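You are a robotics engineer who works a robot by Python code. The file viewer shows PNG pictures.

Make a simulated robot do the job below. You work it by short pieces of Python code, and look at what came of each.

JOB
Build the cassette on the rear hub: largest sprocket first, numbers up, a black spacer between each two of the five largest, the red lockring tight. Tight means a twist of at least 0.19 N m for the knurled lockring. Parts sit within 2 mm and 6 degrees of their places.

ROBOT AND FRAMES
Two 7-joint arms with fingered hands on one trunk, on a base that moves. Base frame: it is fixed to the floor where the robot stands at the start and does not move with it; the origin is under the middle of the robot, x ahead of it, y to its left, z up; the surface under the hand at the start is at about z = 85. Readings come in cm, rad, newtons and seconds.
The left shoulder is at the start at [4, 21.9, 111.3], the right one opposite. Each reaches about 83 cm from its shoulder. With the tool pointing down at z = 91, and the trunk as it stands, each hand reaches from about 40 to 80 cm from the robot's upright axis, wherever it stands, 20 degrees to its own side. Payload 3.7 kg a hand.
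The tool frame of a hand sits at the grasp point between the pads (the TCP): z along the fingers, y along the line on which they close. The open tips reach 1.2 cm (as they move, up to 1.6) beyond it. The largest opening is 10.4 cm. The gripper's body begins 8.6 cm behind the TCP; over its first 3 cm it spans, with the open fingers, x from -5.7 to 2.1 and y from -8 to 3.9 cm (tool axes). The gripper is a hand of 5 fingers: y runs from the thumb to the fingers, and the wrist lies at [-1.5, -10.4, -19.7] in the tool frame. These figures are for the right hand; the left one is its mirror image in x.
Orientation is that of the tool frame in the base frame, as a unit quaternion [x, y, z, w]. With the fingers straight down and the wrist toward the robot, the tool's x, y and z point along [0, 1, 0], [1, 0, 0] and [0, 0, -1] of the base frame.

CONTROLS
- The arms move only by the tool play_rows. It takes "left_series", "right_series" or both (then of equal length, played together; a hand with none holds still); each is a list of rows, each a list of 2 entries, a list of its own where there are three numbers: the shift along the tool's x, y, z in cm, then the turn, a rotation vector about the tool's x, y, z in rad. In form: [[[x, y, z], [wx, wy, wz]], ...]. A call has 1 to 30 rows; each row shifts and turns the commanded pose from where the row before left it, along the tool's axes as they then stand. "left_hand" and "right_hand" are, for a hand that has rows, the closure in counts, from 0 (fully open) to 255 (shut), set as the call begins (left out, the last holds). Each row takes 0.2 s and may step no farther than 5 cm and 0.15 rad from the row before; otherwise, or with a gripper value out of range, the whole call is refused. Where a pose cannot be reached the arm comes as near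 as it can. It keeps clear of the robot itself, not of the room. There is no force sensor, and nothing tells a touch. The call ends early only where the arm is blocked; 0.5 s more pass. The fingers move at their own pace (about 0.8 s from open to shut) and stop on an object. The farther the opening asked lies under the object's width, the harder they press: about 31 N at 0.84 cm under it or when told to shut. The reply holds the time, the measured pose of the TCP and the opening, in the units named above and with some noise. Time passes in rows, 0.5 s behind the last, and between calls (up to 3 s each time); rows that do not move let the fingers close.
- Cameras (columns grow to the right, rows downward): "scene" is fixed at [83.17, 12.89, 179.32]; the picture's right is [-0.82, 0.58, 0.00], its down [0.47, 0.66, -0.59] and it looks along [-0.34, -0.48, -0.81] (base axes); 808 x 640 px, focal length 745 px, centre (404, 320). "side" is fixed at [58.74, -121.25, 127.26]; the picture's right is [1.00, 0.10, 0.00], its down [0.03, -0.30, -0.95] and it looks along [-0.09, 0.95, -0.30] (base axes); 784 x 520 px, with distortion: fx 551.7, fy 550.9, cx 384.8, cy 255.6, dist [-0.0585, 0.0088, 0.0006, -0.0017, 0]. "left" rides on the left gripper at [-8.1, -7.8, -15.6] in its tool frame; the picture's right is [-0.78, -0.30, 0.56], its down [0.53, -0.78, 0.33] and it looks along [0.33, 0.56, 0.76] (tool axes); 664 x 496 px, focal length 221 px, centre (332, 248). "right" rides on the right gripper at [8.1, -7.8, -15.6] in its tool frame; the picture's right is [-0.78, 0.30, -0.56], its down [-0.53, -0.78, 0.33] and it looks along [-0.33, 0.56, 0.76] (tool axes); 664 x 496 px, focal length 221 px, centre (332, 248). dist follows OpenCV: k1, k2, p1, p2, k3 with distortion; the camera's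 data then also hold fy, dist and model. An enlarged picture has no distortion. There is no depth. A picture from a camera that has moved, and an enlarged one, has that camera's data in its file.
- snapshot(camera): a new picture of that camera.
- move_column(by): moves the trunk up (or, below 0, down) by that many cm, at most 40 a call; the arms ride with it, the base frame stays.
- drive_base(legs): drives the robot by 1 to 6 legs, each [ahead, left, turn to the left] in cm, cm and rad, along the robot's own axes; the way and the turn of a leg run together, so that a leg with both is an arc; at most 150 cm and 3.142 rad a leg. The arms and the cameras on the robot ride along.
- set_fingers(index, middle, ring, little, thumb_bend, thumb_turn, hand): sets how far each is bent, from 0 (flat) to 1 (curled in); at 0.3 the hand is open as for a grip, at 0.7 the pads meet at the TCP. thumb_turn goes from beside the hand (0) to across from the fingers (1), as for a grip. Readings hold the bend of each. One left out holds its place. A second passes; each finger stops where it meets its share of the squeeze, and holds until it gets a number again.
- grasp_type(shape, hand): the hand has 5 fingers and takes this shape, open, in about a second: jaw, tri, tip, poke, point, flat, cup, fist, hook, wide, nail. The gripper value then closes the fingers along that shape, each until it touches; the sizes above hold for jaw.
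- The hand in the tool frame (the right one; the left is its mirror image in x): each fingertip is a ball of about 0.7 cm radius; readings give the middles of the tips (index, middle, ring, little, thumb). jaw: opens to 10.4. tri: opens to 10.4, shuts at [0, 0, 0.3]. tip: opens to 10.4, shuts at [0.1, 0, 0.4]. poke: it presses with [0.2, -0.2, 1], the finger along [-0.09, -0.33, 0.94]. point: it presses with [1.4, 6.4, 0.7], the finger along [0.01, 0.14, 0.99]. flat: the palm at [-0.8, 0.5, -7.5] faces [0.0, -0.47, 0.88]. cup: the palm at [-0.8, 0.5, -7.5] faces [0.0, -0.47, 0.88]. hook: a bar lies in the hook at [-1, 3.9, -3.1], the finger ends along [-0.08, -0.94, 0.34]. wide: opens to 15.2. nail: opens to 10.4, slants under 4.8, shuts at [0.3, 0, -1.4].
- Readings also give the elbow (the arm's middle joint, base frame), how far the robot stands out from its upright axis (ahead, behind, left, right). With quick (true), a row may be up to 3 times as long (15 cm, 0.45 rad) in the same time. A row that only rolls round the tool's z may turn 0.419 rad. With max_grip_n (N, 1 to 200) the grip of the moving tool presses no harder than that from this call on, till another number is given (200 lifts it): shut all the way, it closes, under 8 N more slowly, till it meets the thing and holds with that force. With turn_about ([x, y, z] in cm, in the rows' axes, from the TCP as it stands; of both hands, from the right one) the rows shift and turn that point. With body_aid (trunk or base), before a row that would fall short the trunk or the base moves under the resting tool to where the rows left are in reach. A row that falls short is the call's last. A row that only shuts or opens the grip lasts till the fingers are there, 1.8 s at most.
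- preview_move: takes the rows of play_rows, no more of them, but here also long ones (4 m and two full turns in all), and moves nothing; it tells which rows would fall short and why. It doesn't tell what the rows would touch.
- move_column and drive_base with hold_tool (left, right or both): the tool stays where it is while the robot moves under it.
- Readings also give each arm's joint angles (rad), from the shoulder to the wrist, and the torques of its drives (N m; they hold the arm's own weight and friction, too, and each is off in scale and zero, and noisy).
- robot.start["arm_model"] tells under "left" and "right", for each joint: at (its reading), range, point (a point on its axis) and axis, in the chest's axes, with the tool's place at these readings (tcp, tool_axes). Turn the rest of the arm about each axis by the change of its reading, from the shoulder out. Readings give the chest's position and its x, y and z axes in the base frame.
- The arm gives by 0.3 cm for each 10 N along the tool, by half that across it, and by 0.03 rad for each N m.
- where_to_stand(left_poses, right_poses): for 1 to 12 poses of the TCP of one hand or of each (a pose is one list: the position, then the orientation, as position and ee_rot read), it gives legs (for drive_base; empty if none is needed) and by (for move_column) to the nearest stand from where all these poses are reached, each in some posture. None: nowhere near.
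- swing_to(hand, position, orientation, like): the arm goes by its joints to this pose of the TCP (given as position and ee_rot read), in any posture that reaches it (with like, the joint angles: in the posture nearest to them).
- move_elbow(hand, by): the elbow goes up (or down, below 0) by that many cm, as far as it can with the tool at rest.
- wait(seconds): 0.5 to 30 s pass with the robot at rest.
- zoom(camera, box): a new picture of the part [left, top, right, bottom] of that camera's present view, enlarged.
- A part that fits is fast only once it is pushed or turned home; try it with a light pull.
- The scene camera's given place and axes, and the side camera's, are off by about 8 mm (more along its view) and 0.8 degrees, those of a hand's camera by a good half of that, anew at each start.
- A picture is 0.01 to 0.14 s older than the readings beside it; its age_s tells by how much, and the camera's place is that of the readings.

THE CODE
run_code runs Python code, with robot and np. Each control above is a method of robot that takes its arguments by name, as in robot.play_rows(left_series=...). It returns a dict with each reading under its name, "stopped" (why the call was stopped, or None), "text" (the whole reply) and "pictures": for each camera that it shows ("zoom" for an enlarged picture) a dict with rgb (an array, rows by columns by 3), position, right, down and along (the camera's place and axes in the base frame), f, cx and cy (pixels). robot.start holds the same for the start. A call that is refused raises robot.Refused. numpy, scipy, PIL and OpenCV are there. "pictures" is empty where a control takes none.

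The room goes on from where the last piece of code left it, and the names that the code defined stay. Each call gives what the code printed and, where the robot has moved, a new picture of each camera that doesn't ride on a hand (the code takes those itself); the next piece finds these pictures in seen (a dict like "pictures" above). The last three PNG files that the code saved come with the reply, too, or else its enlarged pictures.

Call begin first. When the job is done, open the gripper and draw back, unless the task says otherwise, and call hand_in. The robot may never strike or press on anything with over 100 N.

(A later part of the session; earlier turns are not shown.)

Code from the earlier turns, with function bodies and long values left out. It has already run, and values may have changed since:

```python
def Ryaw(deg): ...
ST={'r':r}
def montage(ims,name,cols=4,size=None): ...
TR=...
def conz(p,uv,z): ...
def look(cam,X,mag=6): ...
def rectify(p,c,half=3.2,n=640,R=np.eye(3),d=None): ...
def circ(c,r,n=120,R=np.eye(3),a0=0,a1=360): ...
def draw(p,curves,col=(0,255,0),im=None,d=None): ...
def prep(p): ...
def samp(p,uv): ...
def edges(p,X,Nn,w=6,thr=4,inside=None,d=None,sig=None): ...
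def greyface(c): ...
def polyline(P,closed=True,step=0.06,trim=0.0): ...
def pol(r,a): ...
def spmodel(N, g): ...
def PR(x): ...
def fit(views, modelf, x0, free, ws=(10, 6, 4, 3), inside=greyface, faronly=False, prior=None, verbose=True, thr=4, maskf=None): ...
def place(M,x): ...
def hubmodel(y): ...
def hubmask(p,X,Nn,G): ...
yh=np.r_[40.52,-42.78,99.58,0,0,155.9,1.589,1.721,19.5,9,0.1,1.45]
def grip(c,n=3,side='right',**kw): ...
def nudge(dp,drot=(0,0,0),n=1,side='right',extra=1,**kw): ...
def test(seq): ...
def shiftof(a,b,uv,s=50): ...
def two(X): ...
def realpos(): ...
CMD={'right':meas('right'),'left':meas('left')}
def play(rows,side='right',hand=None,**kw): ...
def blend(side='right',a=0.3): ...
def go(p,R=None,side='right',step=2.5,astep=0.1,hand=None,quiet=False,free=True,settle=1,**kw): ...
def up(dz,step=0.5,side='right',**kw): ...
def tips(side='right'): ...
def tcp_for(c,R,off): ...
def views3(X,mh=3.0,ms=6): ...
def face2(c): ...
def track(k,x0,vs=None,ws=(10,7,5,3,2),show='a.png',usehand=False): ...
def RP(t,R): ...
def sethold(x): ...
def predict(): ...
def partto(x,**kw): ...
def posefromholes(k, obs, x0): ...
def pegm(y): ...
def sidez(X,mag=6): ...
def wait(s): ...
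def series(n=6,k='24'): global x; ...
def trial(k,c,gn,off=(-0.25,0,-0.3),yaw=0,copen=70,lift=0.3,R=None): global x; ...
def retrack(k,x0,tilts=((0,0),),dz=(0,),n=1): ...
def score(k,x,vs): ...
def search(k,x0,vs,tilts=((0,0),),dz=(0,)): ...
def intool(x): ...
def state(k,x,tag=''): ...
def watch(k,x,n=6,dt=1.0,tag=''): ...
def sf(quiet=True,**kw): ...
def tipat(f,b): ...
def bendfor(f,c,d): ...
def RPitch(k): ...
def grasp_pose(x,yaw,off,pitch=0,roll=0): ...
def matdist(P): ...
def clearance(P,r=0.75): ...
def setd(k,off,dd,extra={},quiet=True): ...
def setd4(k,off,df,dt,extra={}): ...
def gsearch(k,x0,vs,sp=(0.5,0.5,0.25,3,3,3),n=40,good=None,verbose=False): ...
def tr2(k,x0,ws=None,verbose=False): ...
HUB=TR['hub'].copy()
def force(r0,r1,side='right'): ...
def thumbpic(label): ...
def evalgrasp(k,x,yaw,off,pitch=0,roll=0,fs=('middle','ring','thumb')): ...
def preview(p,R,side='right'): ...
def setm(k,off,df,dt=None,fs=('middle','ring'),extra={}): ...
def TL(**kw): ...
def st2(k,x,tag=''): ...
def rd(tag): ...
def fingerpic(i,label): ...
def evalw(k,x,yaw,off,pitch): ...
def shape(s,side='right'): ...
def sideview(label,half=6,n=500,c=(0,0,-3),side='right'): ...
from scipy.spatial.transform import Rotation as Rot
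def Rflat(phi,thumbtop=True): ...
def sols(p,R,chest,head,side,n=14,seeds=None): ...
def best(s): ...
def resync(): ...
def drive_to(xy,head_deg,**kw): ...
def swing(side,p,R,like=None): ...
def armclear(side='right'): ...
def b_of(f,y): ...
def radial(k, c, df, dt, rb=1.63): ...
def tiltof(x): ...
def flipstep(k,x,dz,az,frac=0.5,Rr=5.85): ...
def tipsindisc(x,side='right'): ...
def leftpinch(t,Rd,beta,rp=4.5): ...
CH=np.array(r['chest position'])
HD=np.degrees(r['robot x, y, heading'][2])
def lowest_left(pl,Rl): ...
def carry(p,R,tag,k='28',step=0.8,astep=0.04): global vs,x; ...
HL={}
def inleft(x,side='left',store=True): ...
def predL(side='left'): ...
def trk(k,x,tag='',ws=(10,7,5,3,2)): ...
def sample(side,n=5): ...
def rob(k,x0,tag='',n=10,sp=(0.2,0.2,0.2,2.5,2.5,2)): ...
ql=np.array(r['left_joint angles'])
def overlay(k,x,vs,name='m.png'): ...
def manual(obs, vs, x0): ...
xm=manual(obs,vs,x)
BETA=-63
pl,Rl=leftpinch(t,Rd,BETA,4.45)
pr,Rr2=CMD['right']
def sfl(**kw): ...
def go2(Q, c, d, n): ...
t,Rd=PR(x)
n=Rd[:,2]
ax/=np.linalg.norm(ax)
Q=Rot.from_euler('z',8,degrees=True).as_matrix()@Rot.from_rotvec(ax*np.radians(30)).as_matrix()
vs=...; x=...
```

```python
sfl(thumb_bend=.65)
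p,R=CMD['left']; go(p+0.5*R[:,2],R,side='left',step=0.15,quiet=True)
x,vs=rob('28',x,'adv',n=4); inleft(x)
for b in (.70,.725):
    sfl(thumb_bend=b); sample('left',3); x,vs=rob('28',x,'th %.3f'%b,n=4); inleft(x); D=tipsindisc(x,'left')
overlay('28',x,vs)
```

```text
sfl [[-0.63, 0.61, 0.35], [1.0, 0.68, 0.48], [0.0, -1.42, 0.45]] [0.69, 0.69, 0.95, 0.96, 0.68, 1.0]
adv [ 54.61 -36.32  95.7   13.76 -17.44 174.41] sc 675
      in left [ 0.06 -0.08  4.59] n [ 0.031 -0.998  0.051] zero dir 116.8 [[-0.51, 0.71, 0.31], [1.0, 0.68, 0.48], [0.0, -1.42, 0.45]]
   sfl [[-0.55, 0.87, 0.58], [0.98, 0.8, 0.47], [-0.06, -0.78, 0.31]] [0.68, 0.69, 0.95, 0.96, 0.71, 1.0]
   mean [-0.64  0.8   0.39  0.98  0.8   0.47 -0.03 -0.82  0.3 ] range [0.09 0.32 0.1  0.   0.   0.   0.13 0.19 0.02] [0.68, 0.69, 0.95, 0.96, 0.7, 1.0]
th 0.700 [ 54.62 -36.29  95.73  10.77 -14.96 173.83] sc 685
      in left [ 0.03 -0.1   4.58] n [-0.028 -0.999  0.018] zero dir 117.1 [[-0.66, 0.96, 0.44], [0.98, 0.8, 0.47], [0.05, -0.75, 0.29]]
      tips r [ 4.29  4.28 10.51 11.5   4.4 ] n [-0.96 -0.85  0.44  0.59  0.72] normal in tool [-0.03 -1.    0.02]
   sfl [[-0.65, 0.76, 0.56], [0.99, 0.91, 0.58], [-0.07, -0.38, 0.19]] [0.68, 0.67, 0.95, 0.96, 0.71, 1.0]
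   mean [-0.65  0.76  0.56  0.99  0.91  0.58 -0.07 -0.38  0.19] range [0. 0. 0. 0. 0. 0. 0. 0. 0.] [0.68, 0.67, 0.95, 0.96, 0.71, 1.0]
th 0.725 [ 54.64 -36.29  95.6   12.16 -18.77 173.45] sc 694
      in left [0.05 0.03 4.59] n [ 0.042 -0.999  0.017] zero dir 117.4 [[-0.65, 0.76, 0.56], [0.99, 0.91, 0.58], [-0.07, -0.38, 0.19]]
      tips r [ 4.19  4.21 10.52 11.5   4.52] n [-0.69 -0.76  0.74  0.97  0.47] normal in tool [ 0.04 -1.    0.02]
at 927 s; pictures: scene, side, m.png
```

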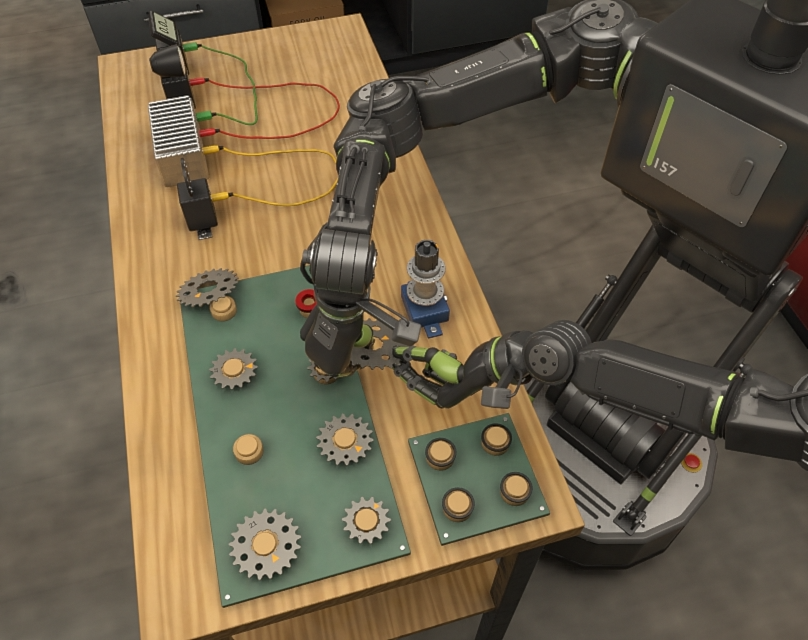

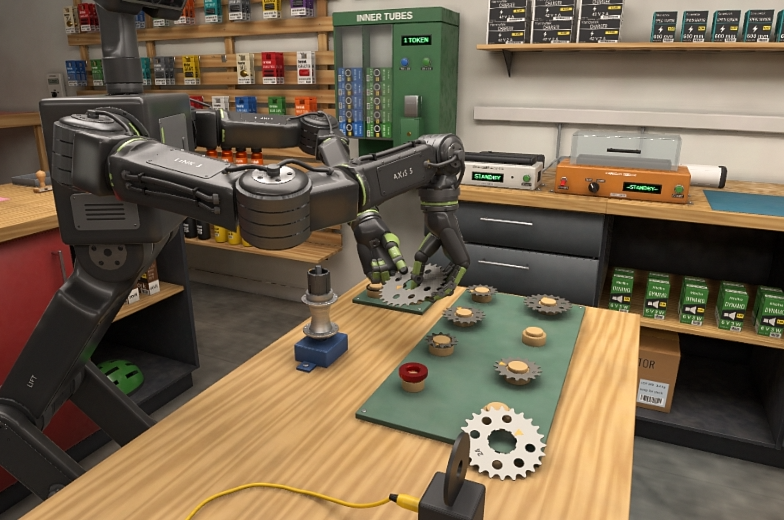

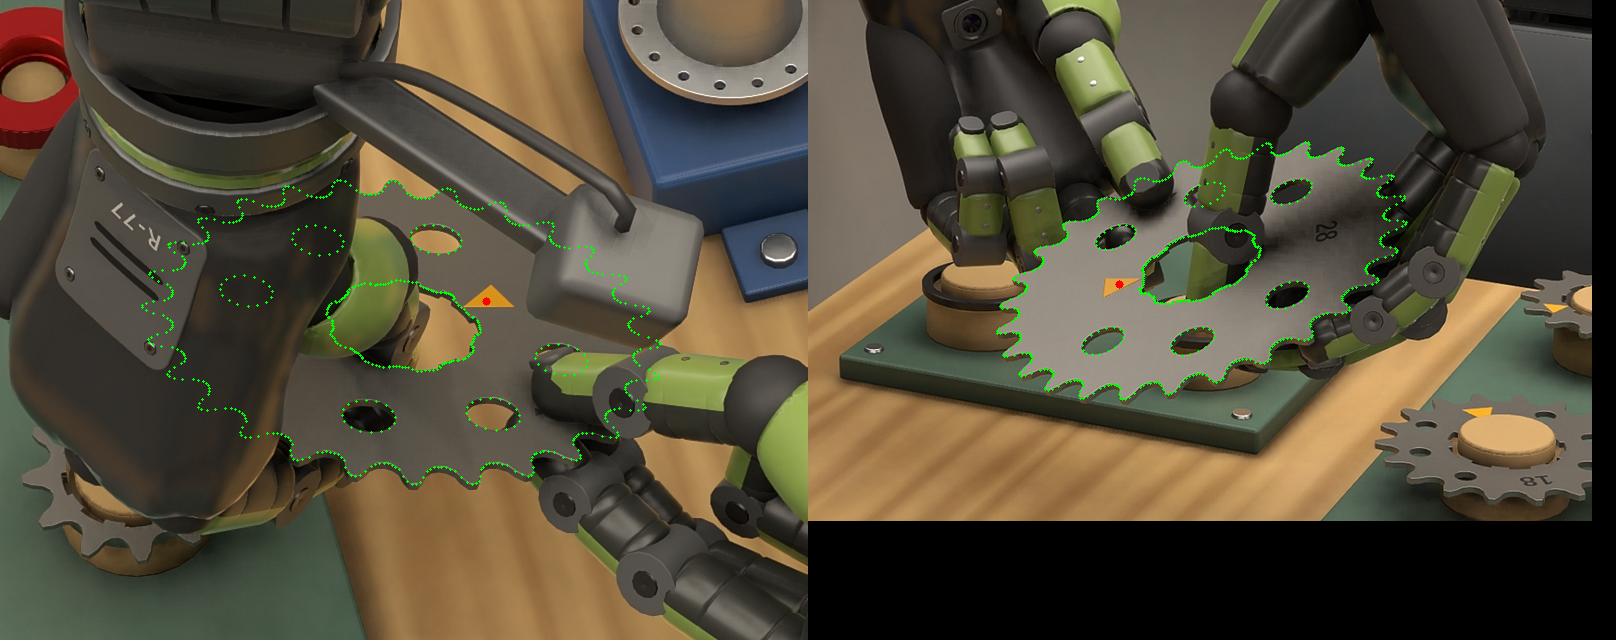

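```python
grip(228,3); sample('left',2); x,vs=rob('28',x,'228',n=4); inleft(x); D=tipsindisc(x)
grip(205,3); sample('left',4); x,vs=rob('28',x,'205',n=4); inleft(x); D=tipsindisc(x)
sample('left',8); x,vs=rob('28',x,'w',n=4); inleft(x); D=tipsindisc(x); D=tipsindisc(x,'left')
overlay('28',x,vs)
```

```text
mean [-0.65  0.76  0.56  0.99  0.91  0.58 -0.11 -0.52  0.19] range [0. 0. 0. 0. 0. 0. 0. 0. 0.] [0.68, 0.67, 0.95, 0.96, 0.71, 1.0]
228 [ 54.58 -36.32  95.51  13.13 -18.64 172.4 ] sc 712
      in left [0.14 0.09 4.6 ] n [ 0.047 -0.998  0.033] zero dir 118.6 [[-0.65, 0.76, 0.56], [0.99, 0.91, 0.58], [-0.11, -0.52, 0.19]]
      tips r [0.73 2.03 3.71 5.35 0.61] n [-2.82 -2.38 -1.8  -0.88 -0.47] normal in tool [-0.26 -0.81 -0.52]
   mean [-0.65  0.76  0.56  0.99  0.91  0.58 -0.11 -0.52  0.19] range [0. 0. 0. 0. 0. 0. 0. 0. 0.] [0.68, 0.67, 0.95, 0.96, 0.71, 1.0]
205 [ 54.58 -36.3   95.32  15.42 -17.58 172.05] sc 677
      in left [0.2  0.27 4.59] n [ 0.044 -0.996  0.076] zero dir 119.4 [[-0.65, 0.76, 0.56], [0.99, 0.91, 0.58], [-0.11, -0.52, 0.19]]
      tips r [1.08 2.41 3.87 5.61 0.85] n [-2.93 -2.54 -1.76 -0.87  0.08] normal in tool [-0.3  -0.8  -0.52]
   mean [-0.65  0.76  0.56  0.99  0.91  0.58 -0.11 -0.52  0.19] range [0. 0. 0. 0. 0. 0. 0. 0. 0.] [0.68, 0.67, 0.95, 0.96, 0.71, 1.0]
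w [ 54.58 -36.3   95.32  15.41 -17.58 172.03] sc 692
      in left [0.2  0.27 4.59] n [ 0.044 -0.996  0.076] zero dir 119.4 [[-0.65, 0.76, 0.56], [0.99, 0.91, 0.58], [-0.11, -0.52, 0.19]]
      tips r [1.08 2.41 3.87 5.61 0.85] n [-2.93 -2.54 -1.76 -0.87  0.08] normal in tool [-0.3  -0.8  -0.52]
      tips r [ 4.18  4.13 10.51 11.49  4.57] n [-0.7  -0.77  0.38  0.57  0.58] normal in tool [ 0.05 -1.    0.08]
at 936 s; pictures: scene, side, m.png
```

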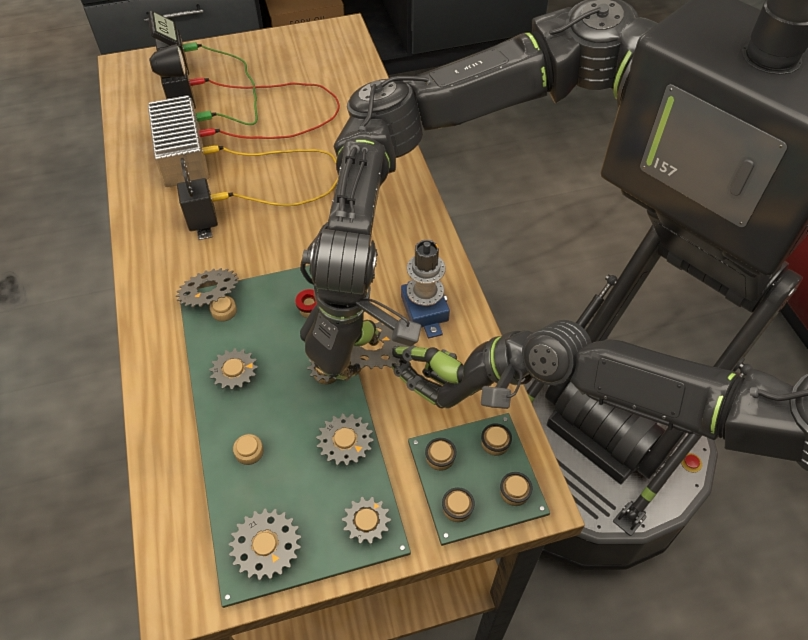

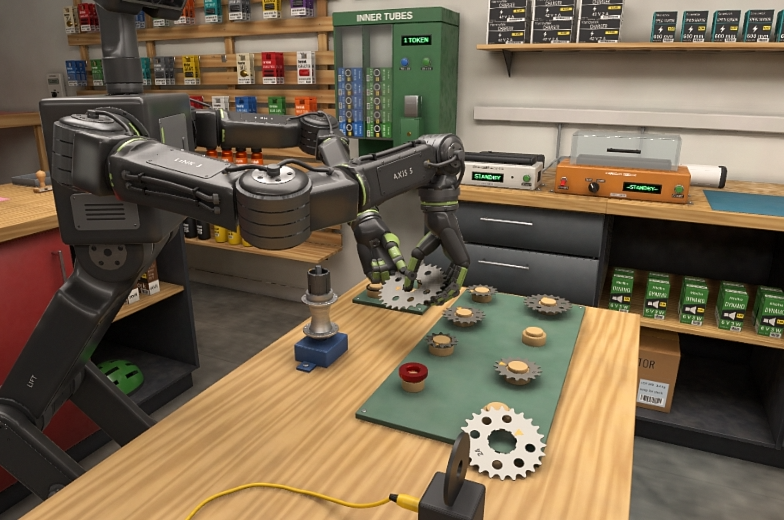

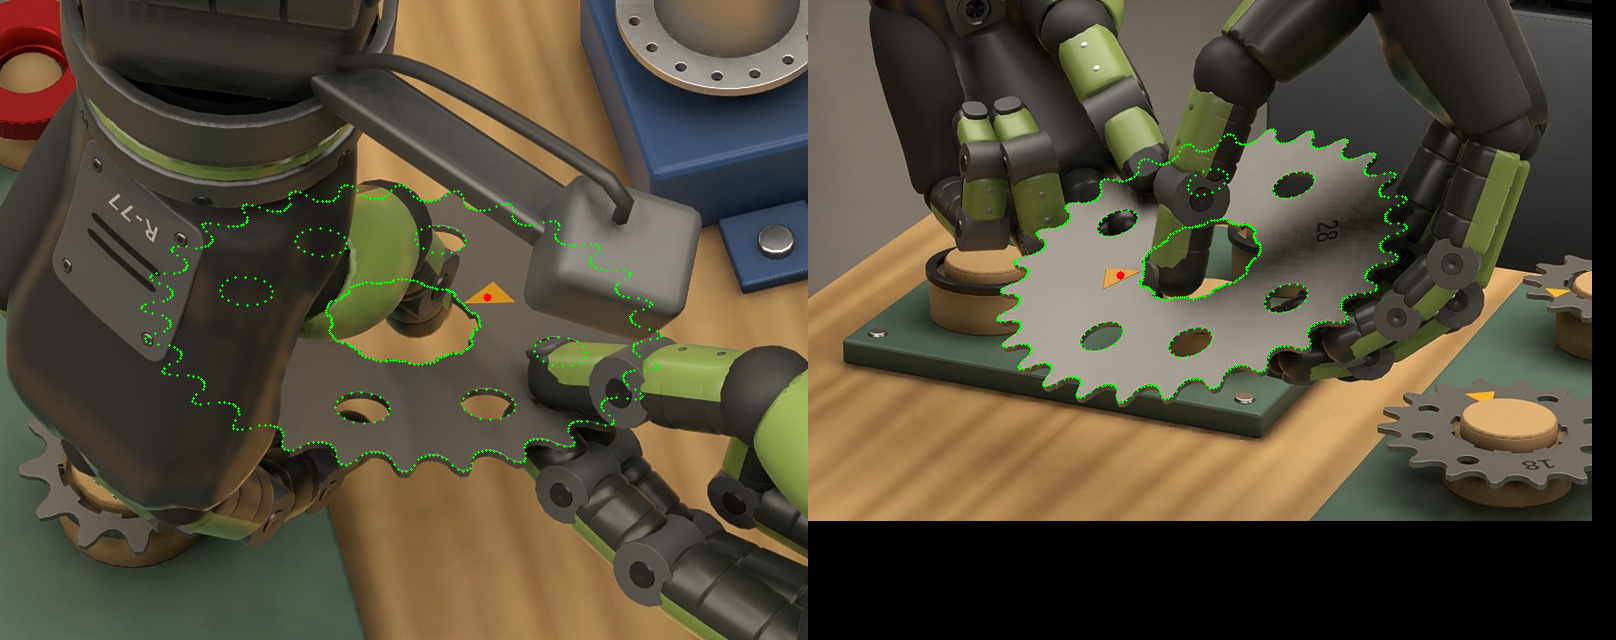

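```python
t,Rd=PR(x); n=Rd[:,2]; p,R=CMD['right']; u=-R[:,2]-n*(n@-R[:,2]); u/=np.linalg.norm(u); print(u)
go(p+0.7*u,R,step=0.2,quiet=True); x,vs=rob('28',x,'a',n=4); inleft(x); D=tipsindisc(x)
grip(185,3); x,vs=rob('28',x,'185',n=4); inleft(x); D=tipsindisc(x)
p,R=CMD['right'];go(p+0.5*u,R,step=0.2,quiet=True)
grip(160,3); x,vs=rob('28',x,'160',n=4); inleft(x); D=tipsindisc(x)
sample('left',8); x,vs=rob('28',x,'w',n=4); inleft(x); D=tipsindisc(x); D=tipsindisc(x,'left')
overlay('28',x,vs)
```

```text
[0.833 0.399 0.384]
a [ 54.6  -36.29  95.34  15.44 -17.73 172.43] sc 697
      in left [0.17 0.26 4.59] n [ 0.047 -0.996  0.076] zero dir 119.0 [[-0.65, 0.76, 0.56], [0.99, 0.91, 0.58], [-0.11, -0.52, 0.19]]
      tips r [1.72 2.64 4.   5.79 0.11] n [-2.98 -2.6  -1.82 -0.93  0.02] normal in tool [-0.3  -0.8  -0.52]
185 [ 54.65 -36.25  95.17  17.71 -16.56 172.62] sc 673
      in left [0.18 0.44 4.58] n [ 0.043 -0.992  0.119] zero dir 119.1 [[-0.65, 0.76, 0.56], [0.99, 0.91, 0.58], [-0.11, -0.52, 0.19]]
      tips r [2.12 3.07 4.32 6.   0.27] n [-3.05 -2.55 -1.81 -0.78  0.48] normal in tool [-0.34 -0.78 -0.52]
160 [ 54.7  -36.16  94.86  21.68 -14.18 173.06] sc 640
      in left [0.2  0.76 4.54] n [ 0.031 -0.98   0.196] zero dir 119.2 [[-0.65, 0.76, 0.56], [0.99, 0.91, 0.58], [-0.11, -0.52, 0.19]]
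      tips r [3.06 3.77 4.96 6.68 0.44] n [-3.04 -2.36 -1.61 -0.43  1.29] normal in tool [-0.41 -0.75 -0.52]
   mean [-0.65  0.76  0.56  0.99  0.91  0.58 -0.11 -0.52  0.19] range [0. 0. 0. 0. 0. 0. 0. 0. 0.] [0.68, 0.67, 0.95, 0.96, 0.71, 1.0]
w [ 54.7  -36.16  94.86  21.69 -14.17 173.04] sc 649
      in left [0.2  0.76 4.54] n [ 0.031 -0.98   0.196] zero dir 119.2 [[-0.65, 0.76, 0.56], [0.99, 0.91, 0.58], [-0.11, -0.52, 0.19]]
      tips r [3.07 3.77 4.96 6.68 0.44] n [-3.04 -2.36 -1.6  -0.43  1.29] normal in tool [-0.41 -0.75 -0.52]
      tips r [ 4.11  4.04 10.52 11.51  4.65] n [-0.69 -0.78 -0.4  -0.31  0.51] normal in tool [ 0.03 -0.98  0.2 ]
at 945 s; pictures: scene, side, m.png
```

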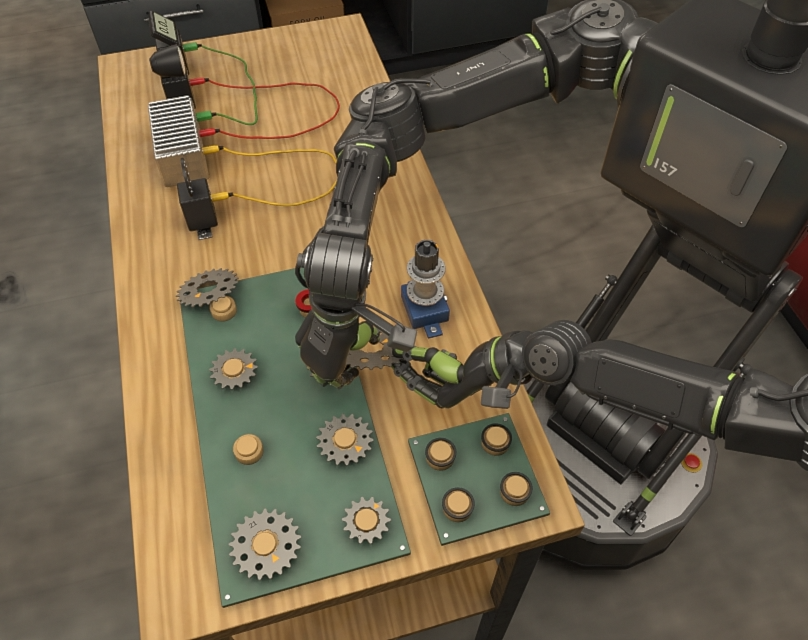

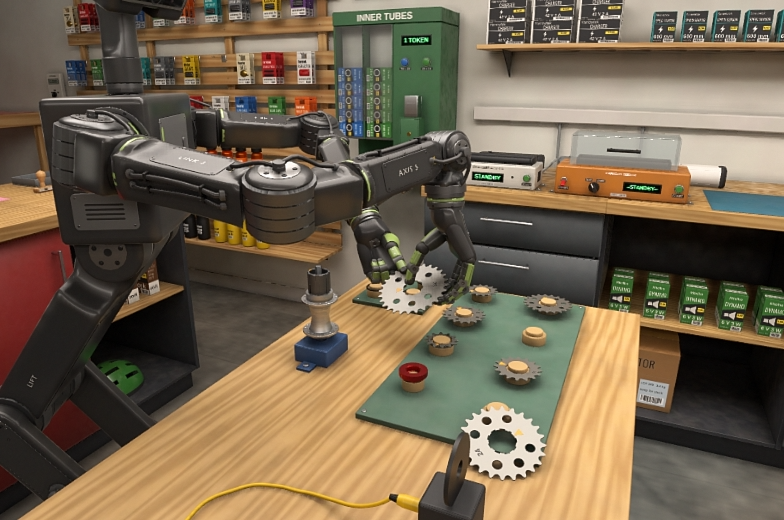

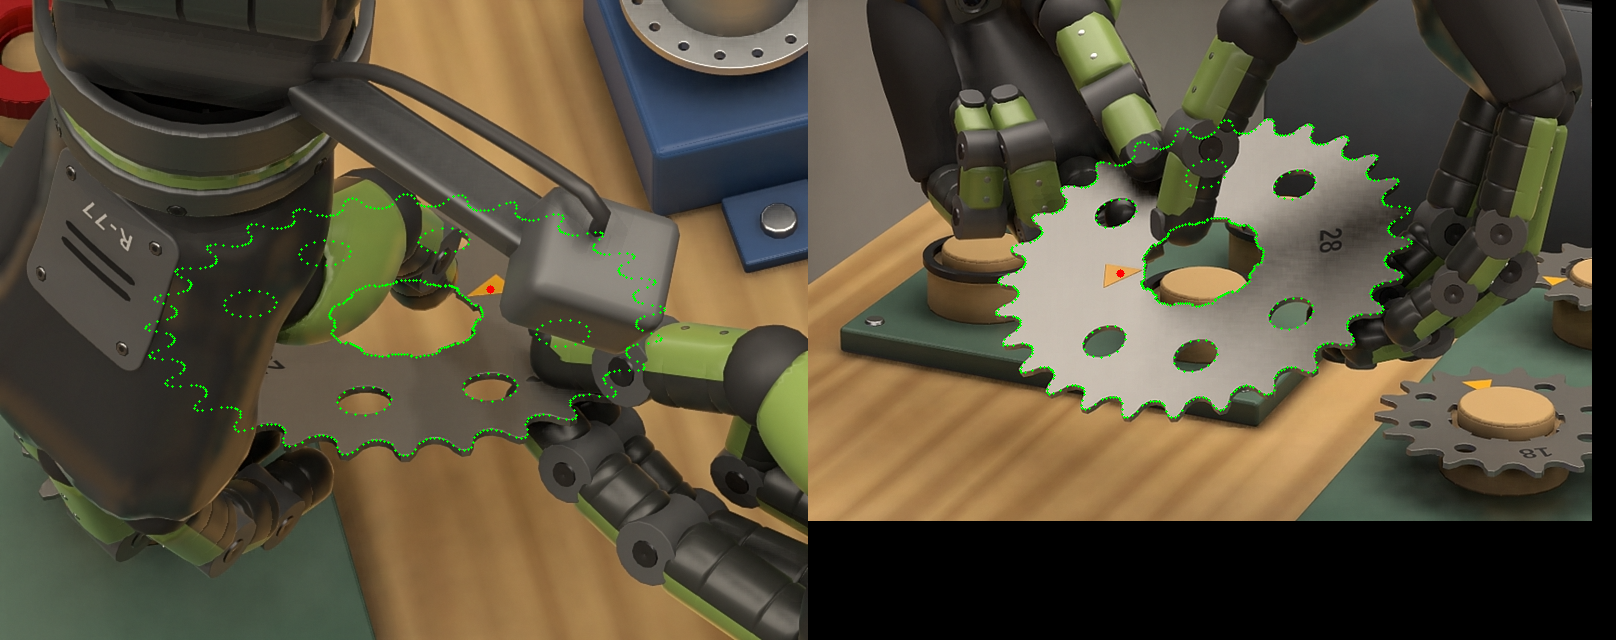

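```python
for i in range(3):
    p,R=CMD['right'];go(p+0.45*np.array([.9,.43,0]),R,step=0.2,quiet=True)
    x,vs=rob('28',x,'out',n=4); inleft(x); D=tipsindisc(x)
    if HL['left'][1][2,2]>0.36: break
overlay('28',x,vs)
```

```text
out [ 54.7  -36.16  94.86  21.71 -14.19 173.01] sc 656
      in left [0.2  0.76 4.54] n [ 0.032 -0.98   0.196] zero dir 119.3 [[-0.65, 0.76, 0.56], [0.99, 0.91, 0.58], [-0.11, -0.52, 0.19]]
      tips r [3.4  4.01 5.14 6.86 0.71] n [-3.28 -2.59 -1.84 -0.67  1.07] normal in tool [-0.41 -0.75 -0.52]
out [ 54.7  -36.16  94.86  21.71 -14.19 173.  ] sc 683
      in left [0.2  0.76 4.54] n [ 0.032 -0.98   0.196] zero dir 119.3 [[-0.65, 0.76, 0.56], [0.99, 0.91, 0.58], [-0.11, -0.52, 0.19]]
      tips r [4.01 4.55 5.61 7.31 1.23] n [-3.38 -2.69 -1.94 -0.76  0.96] normal in tool [-0.41 -0.75 -0.52]
out [ 54.7  -36.16  94.86  21.72 -14.16 173.02] sc 666
      in left [0.2  0.76 4.53] n [ 0.031 -0.98   0.196] zero dir 119.2 [[-0.65, 0.76, 0.56], [0.99, 0.91, 0.58], [-0.11, -0.52, 0.19]]
      tips r [4.21 4.71 5.75 7.44 1.45] n [-3.68 -3.   -2.24 -1.07  0.66] normal in tool [-0.41 -0.75 -0.52]
at 949 s; pictures: scene, side, m.png
```

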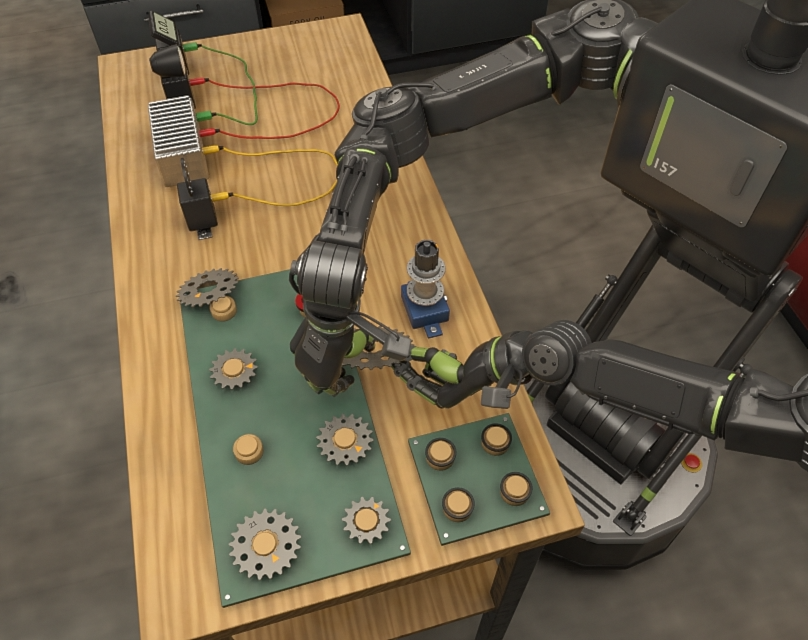

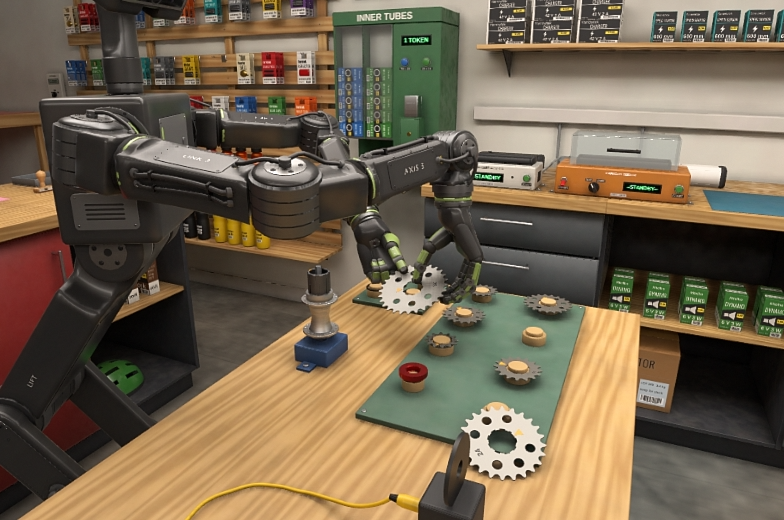

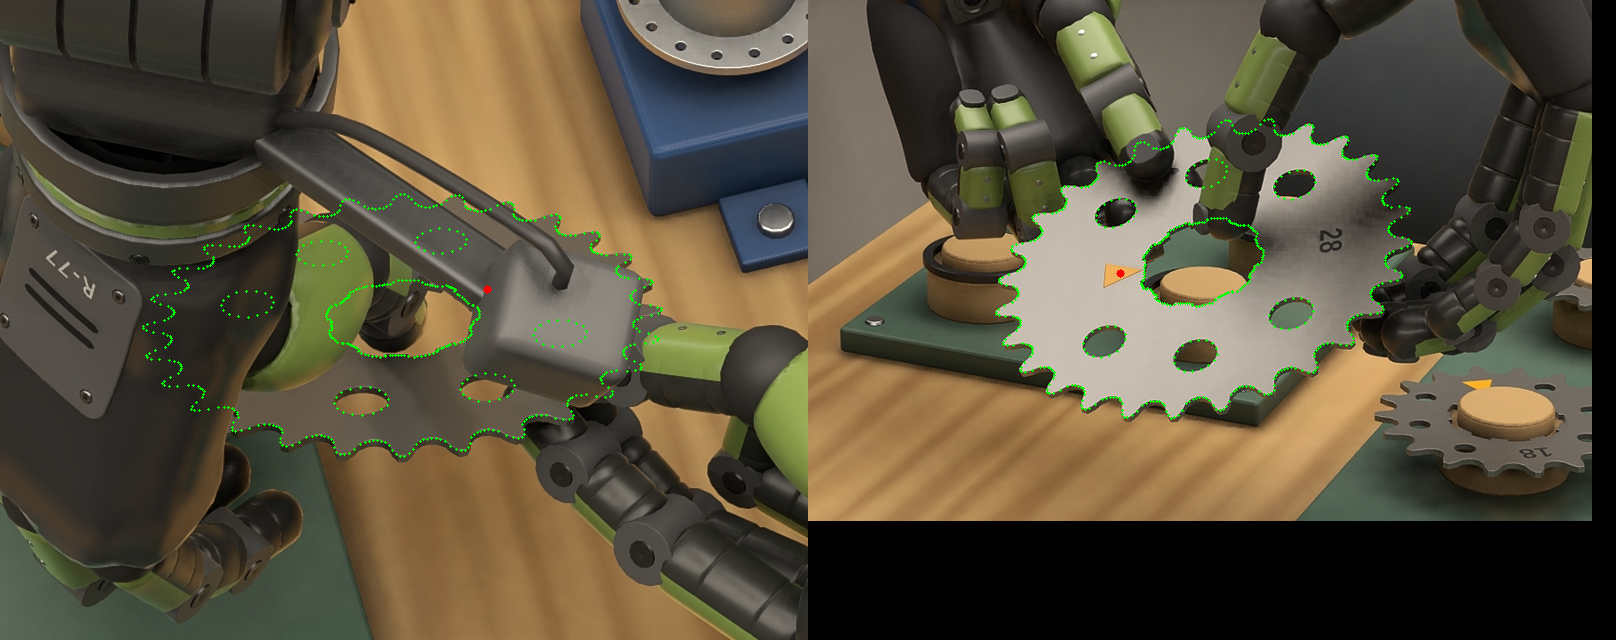

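```python
grip(105,4,max_grip_n=200); D=tipsindisc(x)
t,Rd=PR(x); n=Rd[:,2]; p,R=CMD['right']; u=-R[:,2]-n*(n@-R[:,2]); u/=np.linalg.norm(u)
go(p+3.5*u+0.4*n,R,step=0.8); D=tipsindisc(x)
p,R=CMD['right']; Rm=Rot.from_matrix(R)
R2=(Rot.from_rotvec((Rot.from_matrix(Ryaw(0))*Rm.inv()).as_rotvec()*0.35)*Rm).as_matrix()
go(p+3.5*u+np.array([1.5,0,1.0]),R2,step=0.8); D=tipsindisc(x)
x,vs=rob('28',x,'alone',n=4); inleft(x)
overlay('28',x,vs)
```

```text
tips r [4.91 5.43 6.5  8.01 1.29] n [-4.52 -3.81 -3.06 -1.94  1.45] normal in tool [-0.41 -0.75 -0.52]
go right [ 60.568 -33.644  96.442] yaw 6.8 err [-0.09  0.01  0.09] [-0.02 -0.04  0.06] q [ 1.46  0.33 -1.26  0.9   1.2  -1.75  0.49]
      tips r [ 8.19  8.31  9.04 10.42  4.48] n [-3.94 -3.22 -2.48 -1.35  2.03] normal in tool [-0.41 -0.75 -0.52]
go right [ 64.816 -32.024  98.863] yaw 4.8 err [ 0.17  0.04 -0.16] [-0.01 -0.5  -0.13] q [ 1.49  0.33 -1.23  0.93  1.1  -1.61  0.58]
      tips r [14.15 13.99 14.37 15.33  9.01] n [-3.15 -2.43 -1.59 -0.24  1.63] normal in tool [-0.41 -0.59 -0.69]
alone [ 54.69 -36.16  94.86  21.71 -14.17 172.89] sc 747
      in left [0.21 0.76 4.53] n [ 0.031 -0.98   0.196] zero dir 119.4 [[-0.65, 0.76, 0.56], [0.97, 0.99, 0.52], [-0.11, -0.52, 0.19]]
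at 953 s; pictures: scene, side, m.png
```

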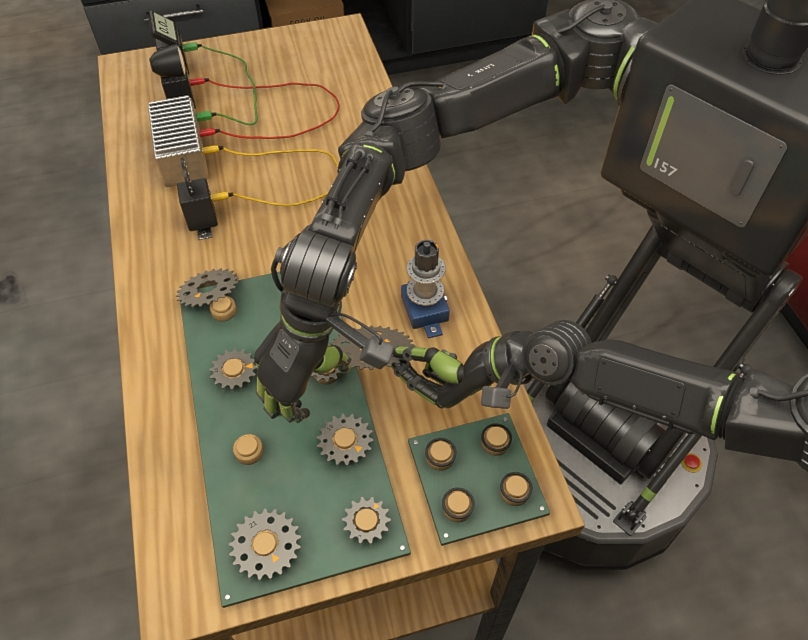

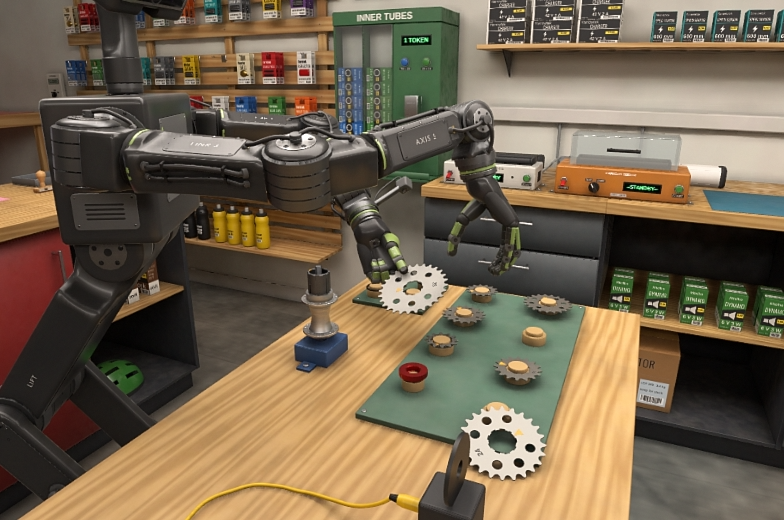

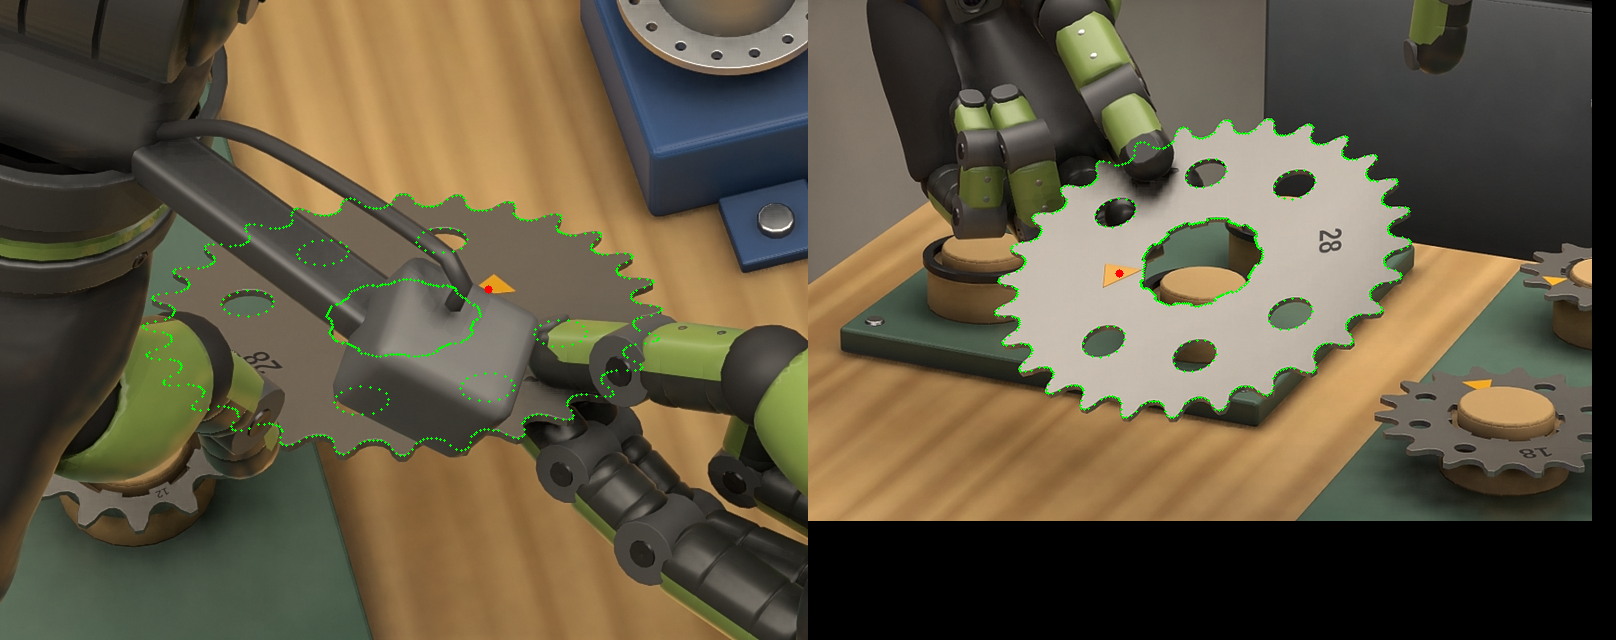

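```python
go(np.array([66,-36,106.]),Ryaw(0)); go(np.array([66,-54,112.]),Ryaw(-10)); print(armclear())
def partto2(xt,side='left',**kw):
    c,M=HL[side]; t,Rd=PR(np.array(xt,float)); R=Rd@M.T; p=t-R@c
    kw.setdefault('quiet',False); go(p,R,side=side,**kw); return p,R
c,M=HL['left']
for tgt in ([54,-36,97,0,0,165],[40.565,-42.784,102,0,0,155.9],[40.565,-42.784,96.5,0,0,155.9]):
    t,Rd=PR(np.array(tgt,float)); R=Rd@M.T; p=t-R@c; b=sols(p,R,CH,HD,'left',n=0,seeds=[np.array(ST['r']['left_joint angles'])]); print(tgt,best(b),np.round(b[0][1],2),np.round(b[0][2]),round(lowest_left(p,R),1))
partto2([54,-36,97.5,0,0,165],step=0.6,astep=0.03)
x,vs=rob('28',predL(),'level',n=3); inleft(x)
print(yh,TR['hub'],HUB)
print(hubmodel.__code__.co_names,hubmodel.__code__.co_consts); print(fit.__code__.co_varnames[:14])
hv=[look('scene',np.array([40.565,-42.784,99.])),look('side',np.array([40.565,-42.784,99.]))]
montage([vs[0]['rgb'],vs[1]['rgb'],hv[0]['rgb'],hv[1]['rgb']],'m.png',cols=2)
```

```text
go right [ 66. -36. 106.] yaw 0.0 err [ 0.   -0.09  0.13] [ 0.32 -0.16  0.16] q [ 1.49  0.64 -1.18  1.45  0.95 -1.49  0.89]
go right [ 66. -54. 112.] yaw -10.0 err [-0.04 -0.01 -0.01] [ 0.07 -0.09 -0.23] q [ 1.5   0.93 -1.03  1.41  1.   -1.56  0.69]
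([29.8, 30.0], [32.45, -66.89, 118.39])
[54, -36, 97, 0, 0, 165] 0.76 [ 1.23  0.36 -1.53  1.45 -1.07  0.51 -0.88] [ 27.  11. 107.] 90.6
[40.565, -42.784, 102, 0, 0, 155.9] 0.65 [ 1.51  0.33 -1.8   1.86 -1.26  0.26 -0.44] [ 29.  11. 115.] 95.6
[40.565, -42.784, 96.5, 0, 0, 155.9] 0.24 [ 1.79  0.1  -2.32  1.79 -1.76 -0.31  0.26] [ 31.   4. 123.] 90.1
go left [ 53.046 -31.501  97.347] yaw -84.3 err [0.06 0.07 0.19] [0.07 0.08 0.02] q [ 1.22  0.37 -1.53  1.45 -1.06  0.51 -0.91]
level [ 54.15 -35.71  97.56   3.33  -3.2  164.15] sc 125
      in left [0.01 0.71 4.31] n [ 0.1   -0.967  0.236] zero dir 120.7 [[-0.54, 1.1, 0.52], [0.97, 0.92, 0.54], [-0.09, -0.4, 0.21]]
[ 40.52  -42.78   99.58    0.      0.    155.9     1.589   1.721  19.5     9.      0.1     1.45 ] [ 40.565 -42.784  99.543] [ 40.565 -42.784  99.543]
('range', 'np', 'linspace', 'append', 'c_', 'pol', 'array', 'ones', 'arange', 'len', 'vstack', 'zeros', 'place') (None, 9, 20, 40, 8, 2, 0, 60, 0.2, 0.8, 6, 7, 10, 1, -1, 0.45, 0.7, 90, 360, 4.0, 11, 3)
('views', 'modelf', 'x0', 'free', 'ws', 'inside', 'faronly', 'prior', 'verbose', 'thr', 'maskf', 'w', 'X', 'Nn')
at 961 s; pictures: scene, side, m.png
```

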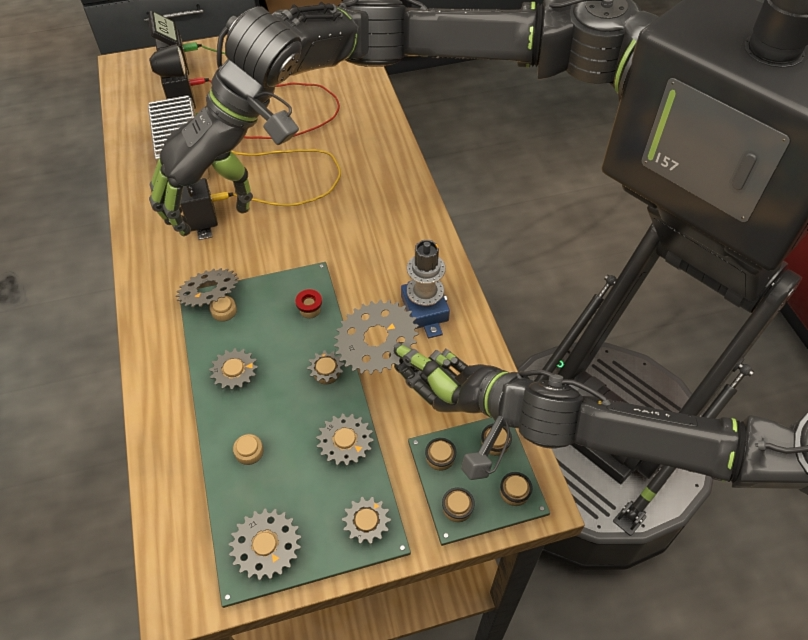

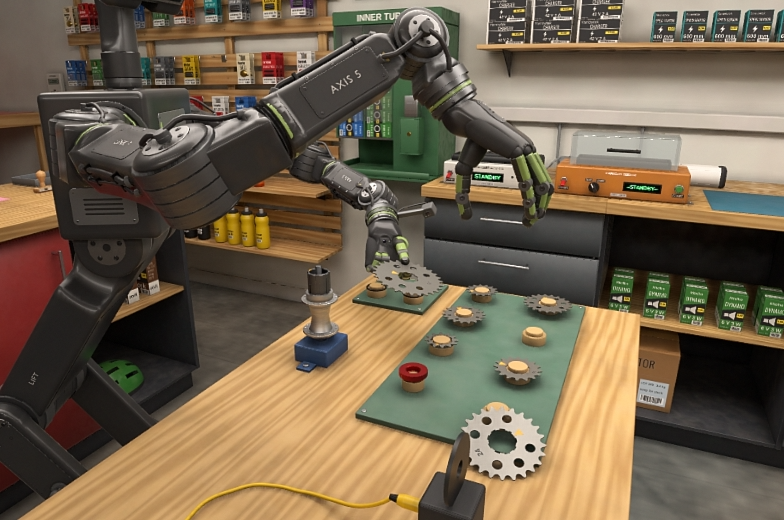

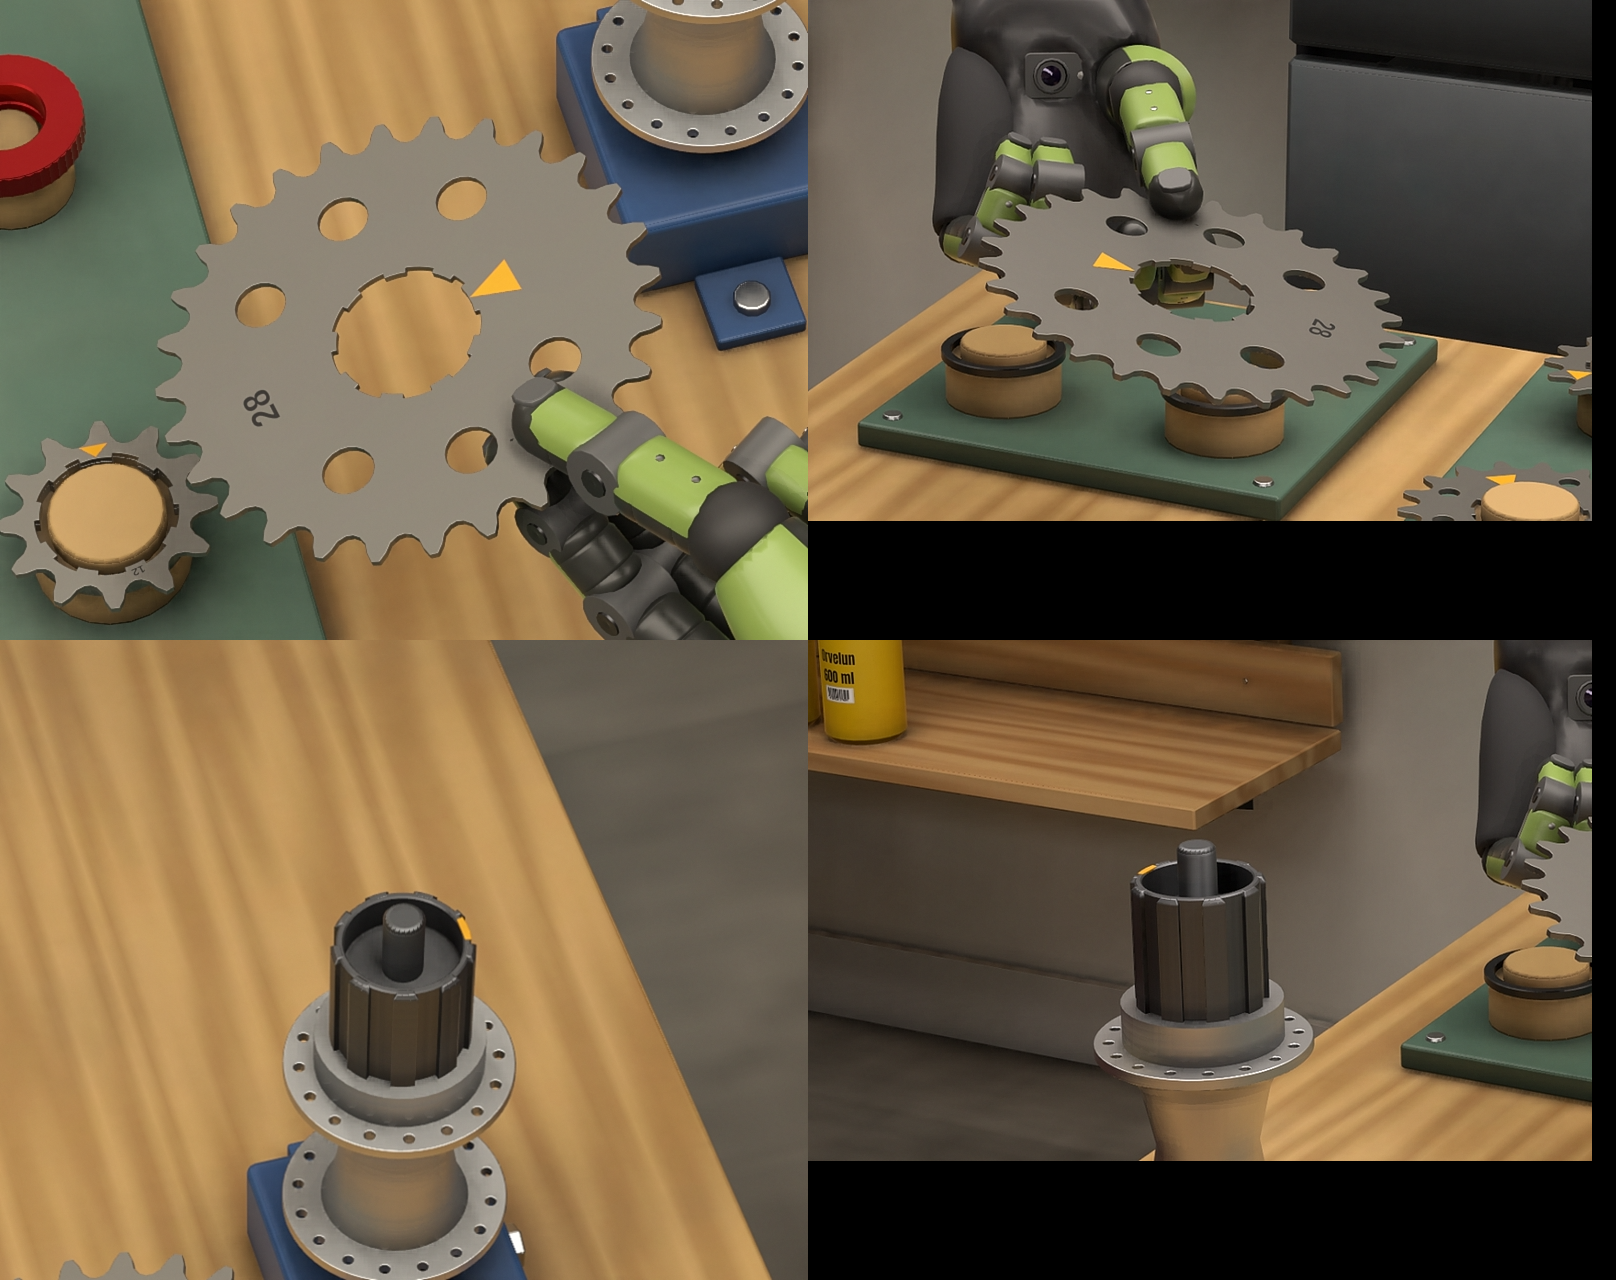

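```python
def find(k,x0,vs,cands,n=4):
    b=None
    for d in cands:
        r_=gsearch(k,np.array(x0)+d,vs,sp=(.12,.12,.12,1.5,1.5,1.5),n=n); xx=np.array([a for a in r_ if np.size(a)==6][0] if isinstance(r_,tuple) else r_)
        s=score(k,xx,vs)
        if b is None or s>b[0]: b=(s,xx)
        if s>650: break
    print('find',np.round(b[1],2),b[0]); return b[1]
obs=[(0,3.68,-40,555,358),(0,3.68,-85,471,451),(0,3.68,-130,349,470),(0,3.68,140,260,305),(0,3.68,95,343,218),(0,3.68,50,461,198),(1,3.68,-40,1127-808,226),(1,3.68,-85,1224-808,238),(1,3.68,-130,1304-808,280),(1,3.68,140,1263-808,357),(1,3.68,95,1158-808,345),(1,3.68,50,1077-808,299)]
xm=manual(obs,vs,np.array([54,-36,97.3,0,8,165.])); x=find('28',xm,vs,[0]); inleft(x); D=tipsindisc(x,'left')
print(ST['r']['left_bend']); sample('left',4)
x,vs=rob('28',x,'w',n=3); inleft(x)
overlay('28',x,vs)
```

```text
resid 1.4
find [ 53.87 -36.15  96.74   6.23  11.81 164.89] 1076
      in left [0.37 1.59 4.5 ] n [-0.14  -0.929  0.344] zero dir 116.7 [[-0.54, 1.1, 0.52], [0.97, 0.92, 0.54], [-0.09, -0.4, 0.21]]
      tips r [ 4.1   4.03 10.42 11.37  4.79] n [-0.57 -0.6  -1.44 -1.66  0.66] normal in tool [-0.14 -0.93  0.34]
[0.66, 0.67, 0.95, 0.96, 0.7, 1.0]
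   mean [-0.54  1.1   0.52  0.97  0.92  0.54 -0.09 -0.4   0.21] range [0. 0. 0. 0. 0. 0. 0. 0. 0.] [0.66, 0.67, 0.95, 0.96, 0.7, 1.0]
w [ 53.88 -36.15  96.79   6.13  11.87 164.94] sc 1066
      in left [0.36 1.54 4.51] n [-0.141 -0.929  0.343] zero dir 116.6 [[-0.54, 1.1, 0.52], [0.97, 0.92, 0.54], [-0.09, -0.4, 0.21]]
at 963 s; pictures: scene, side, m.png
```

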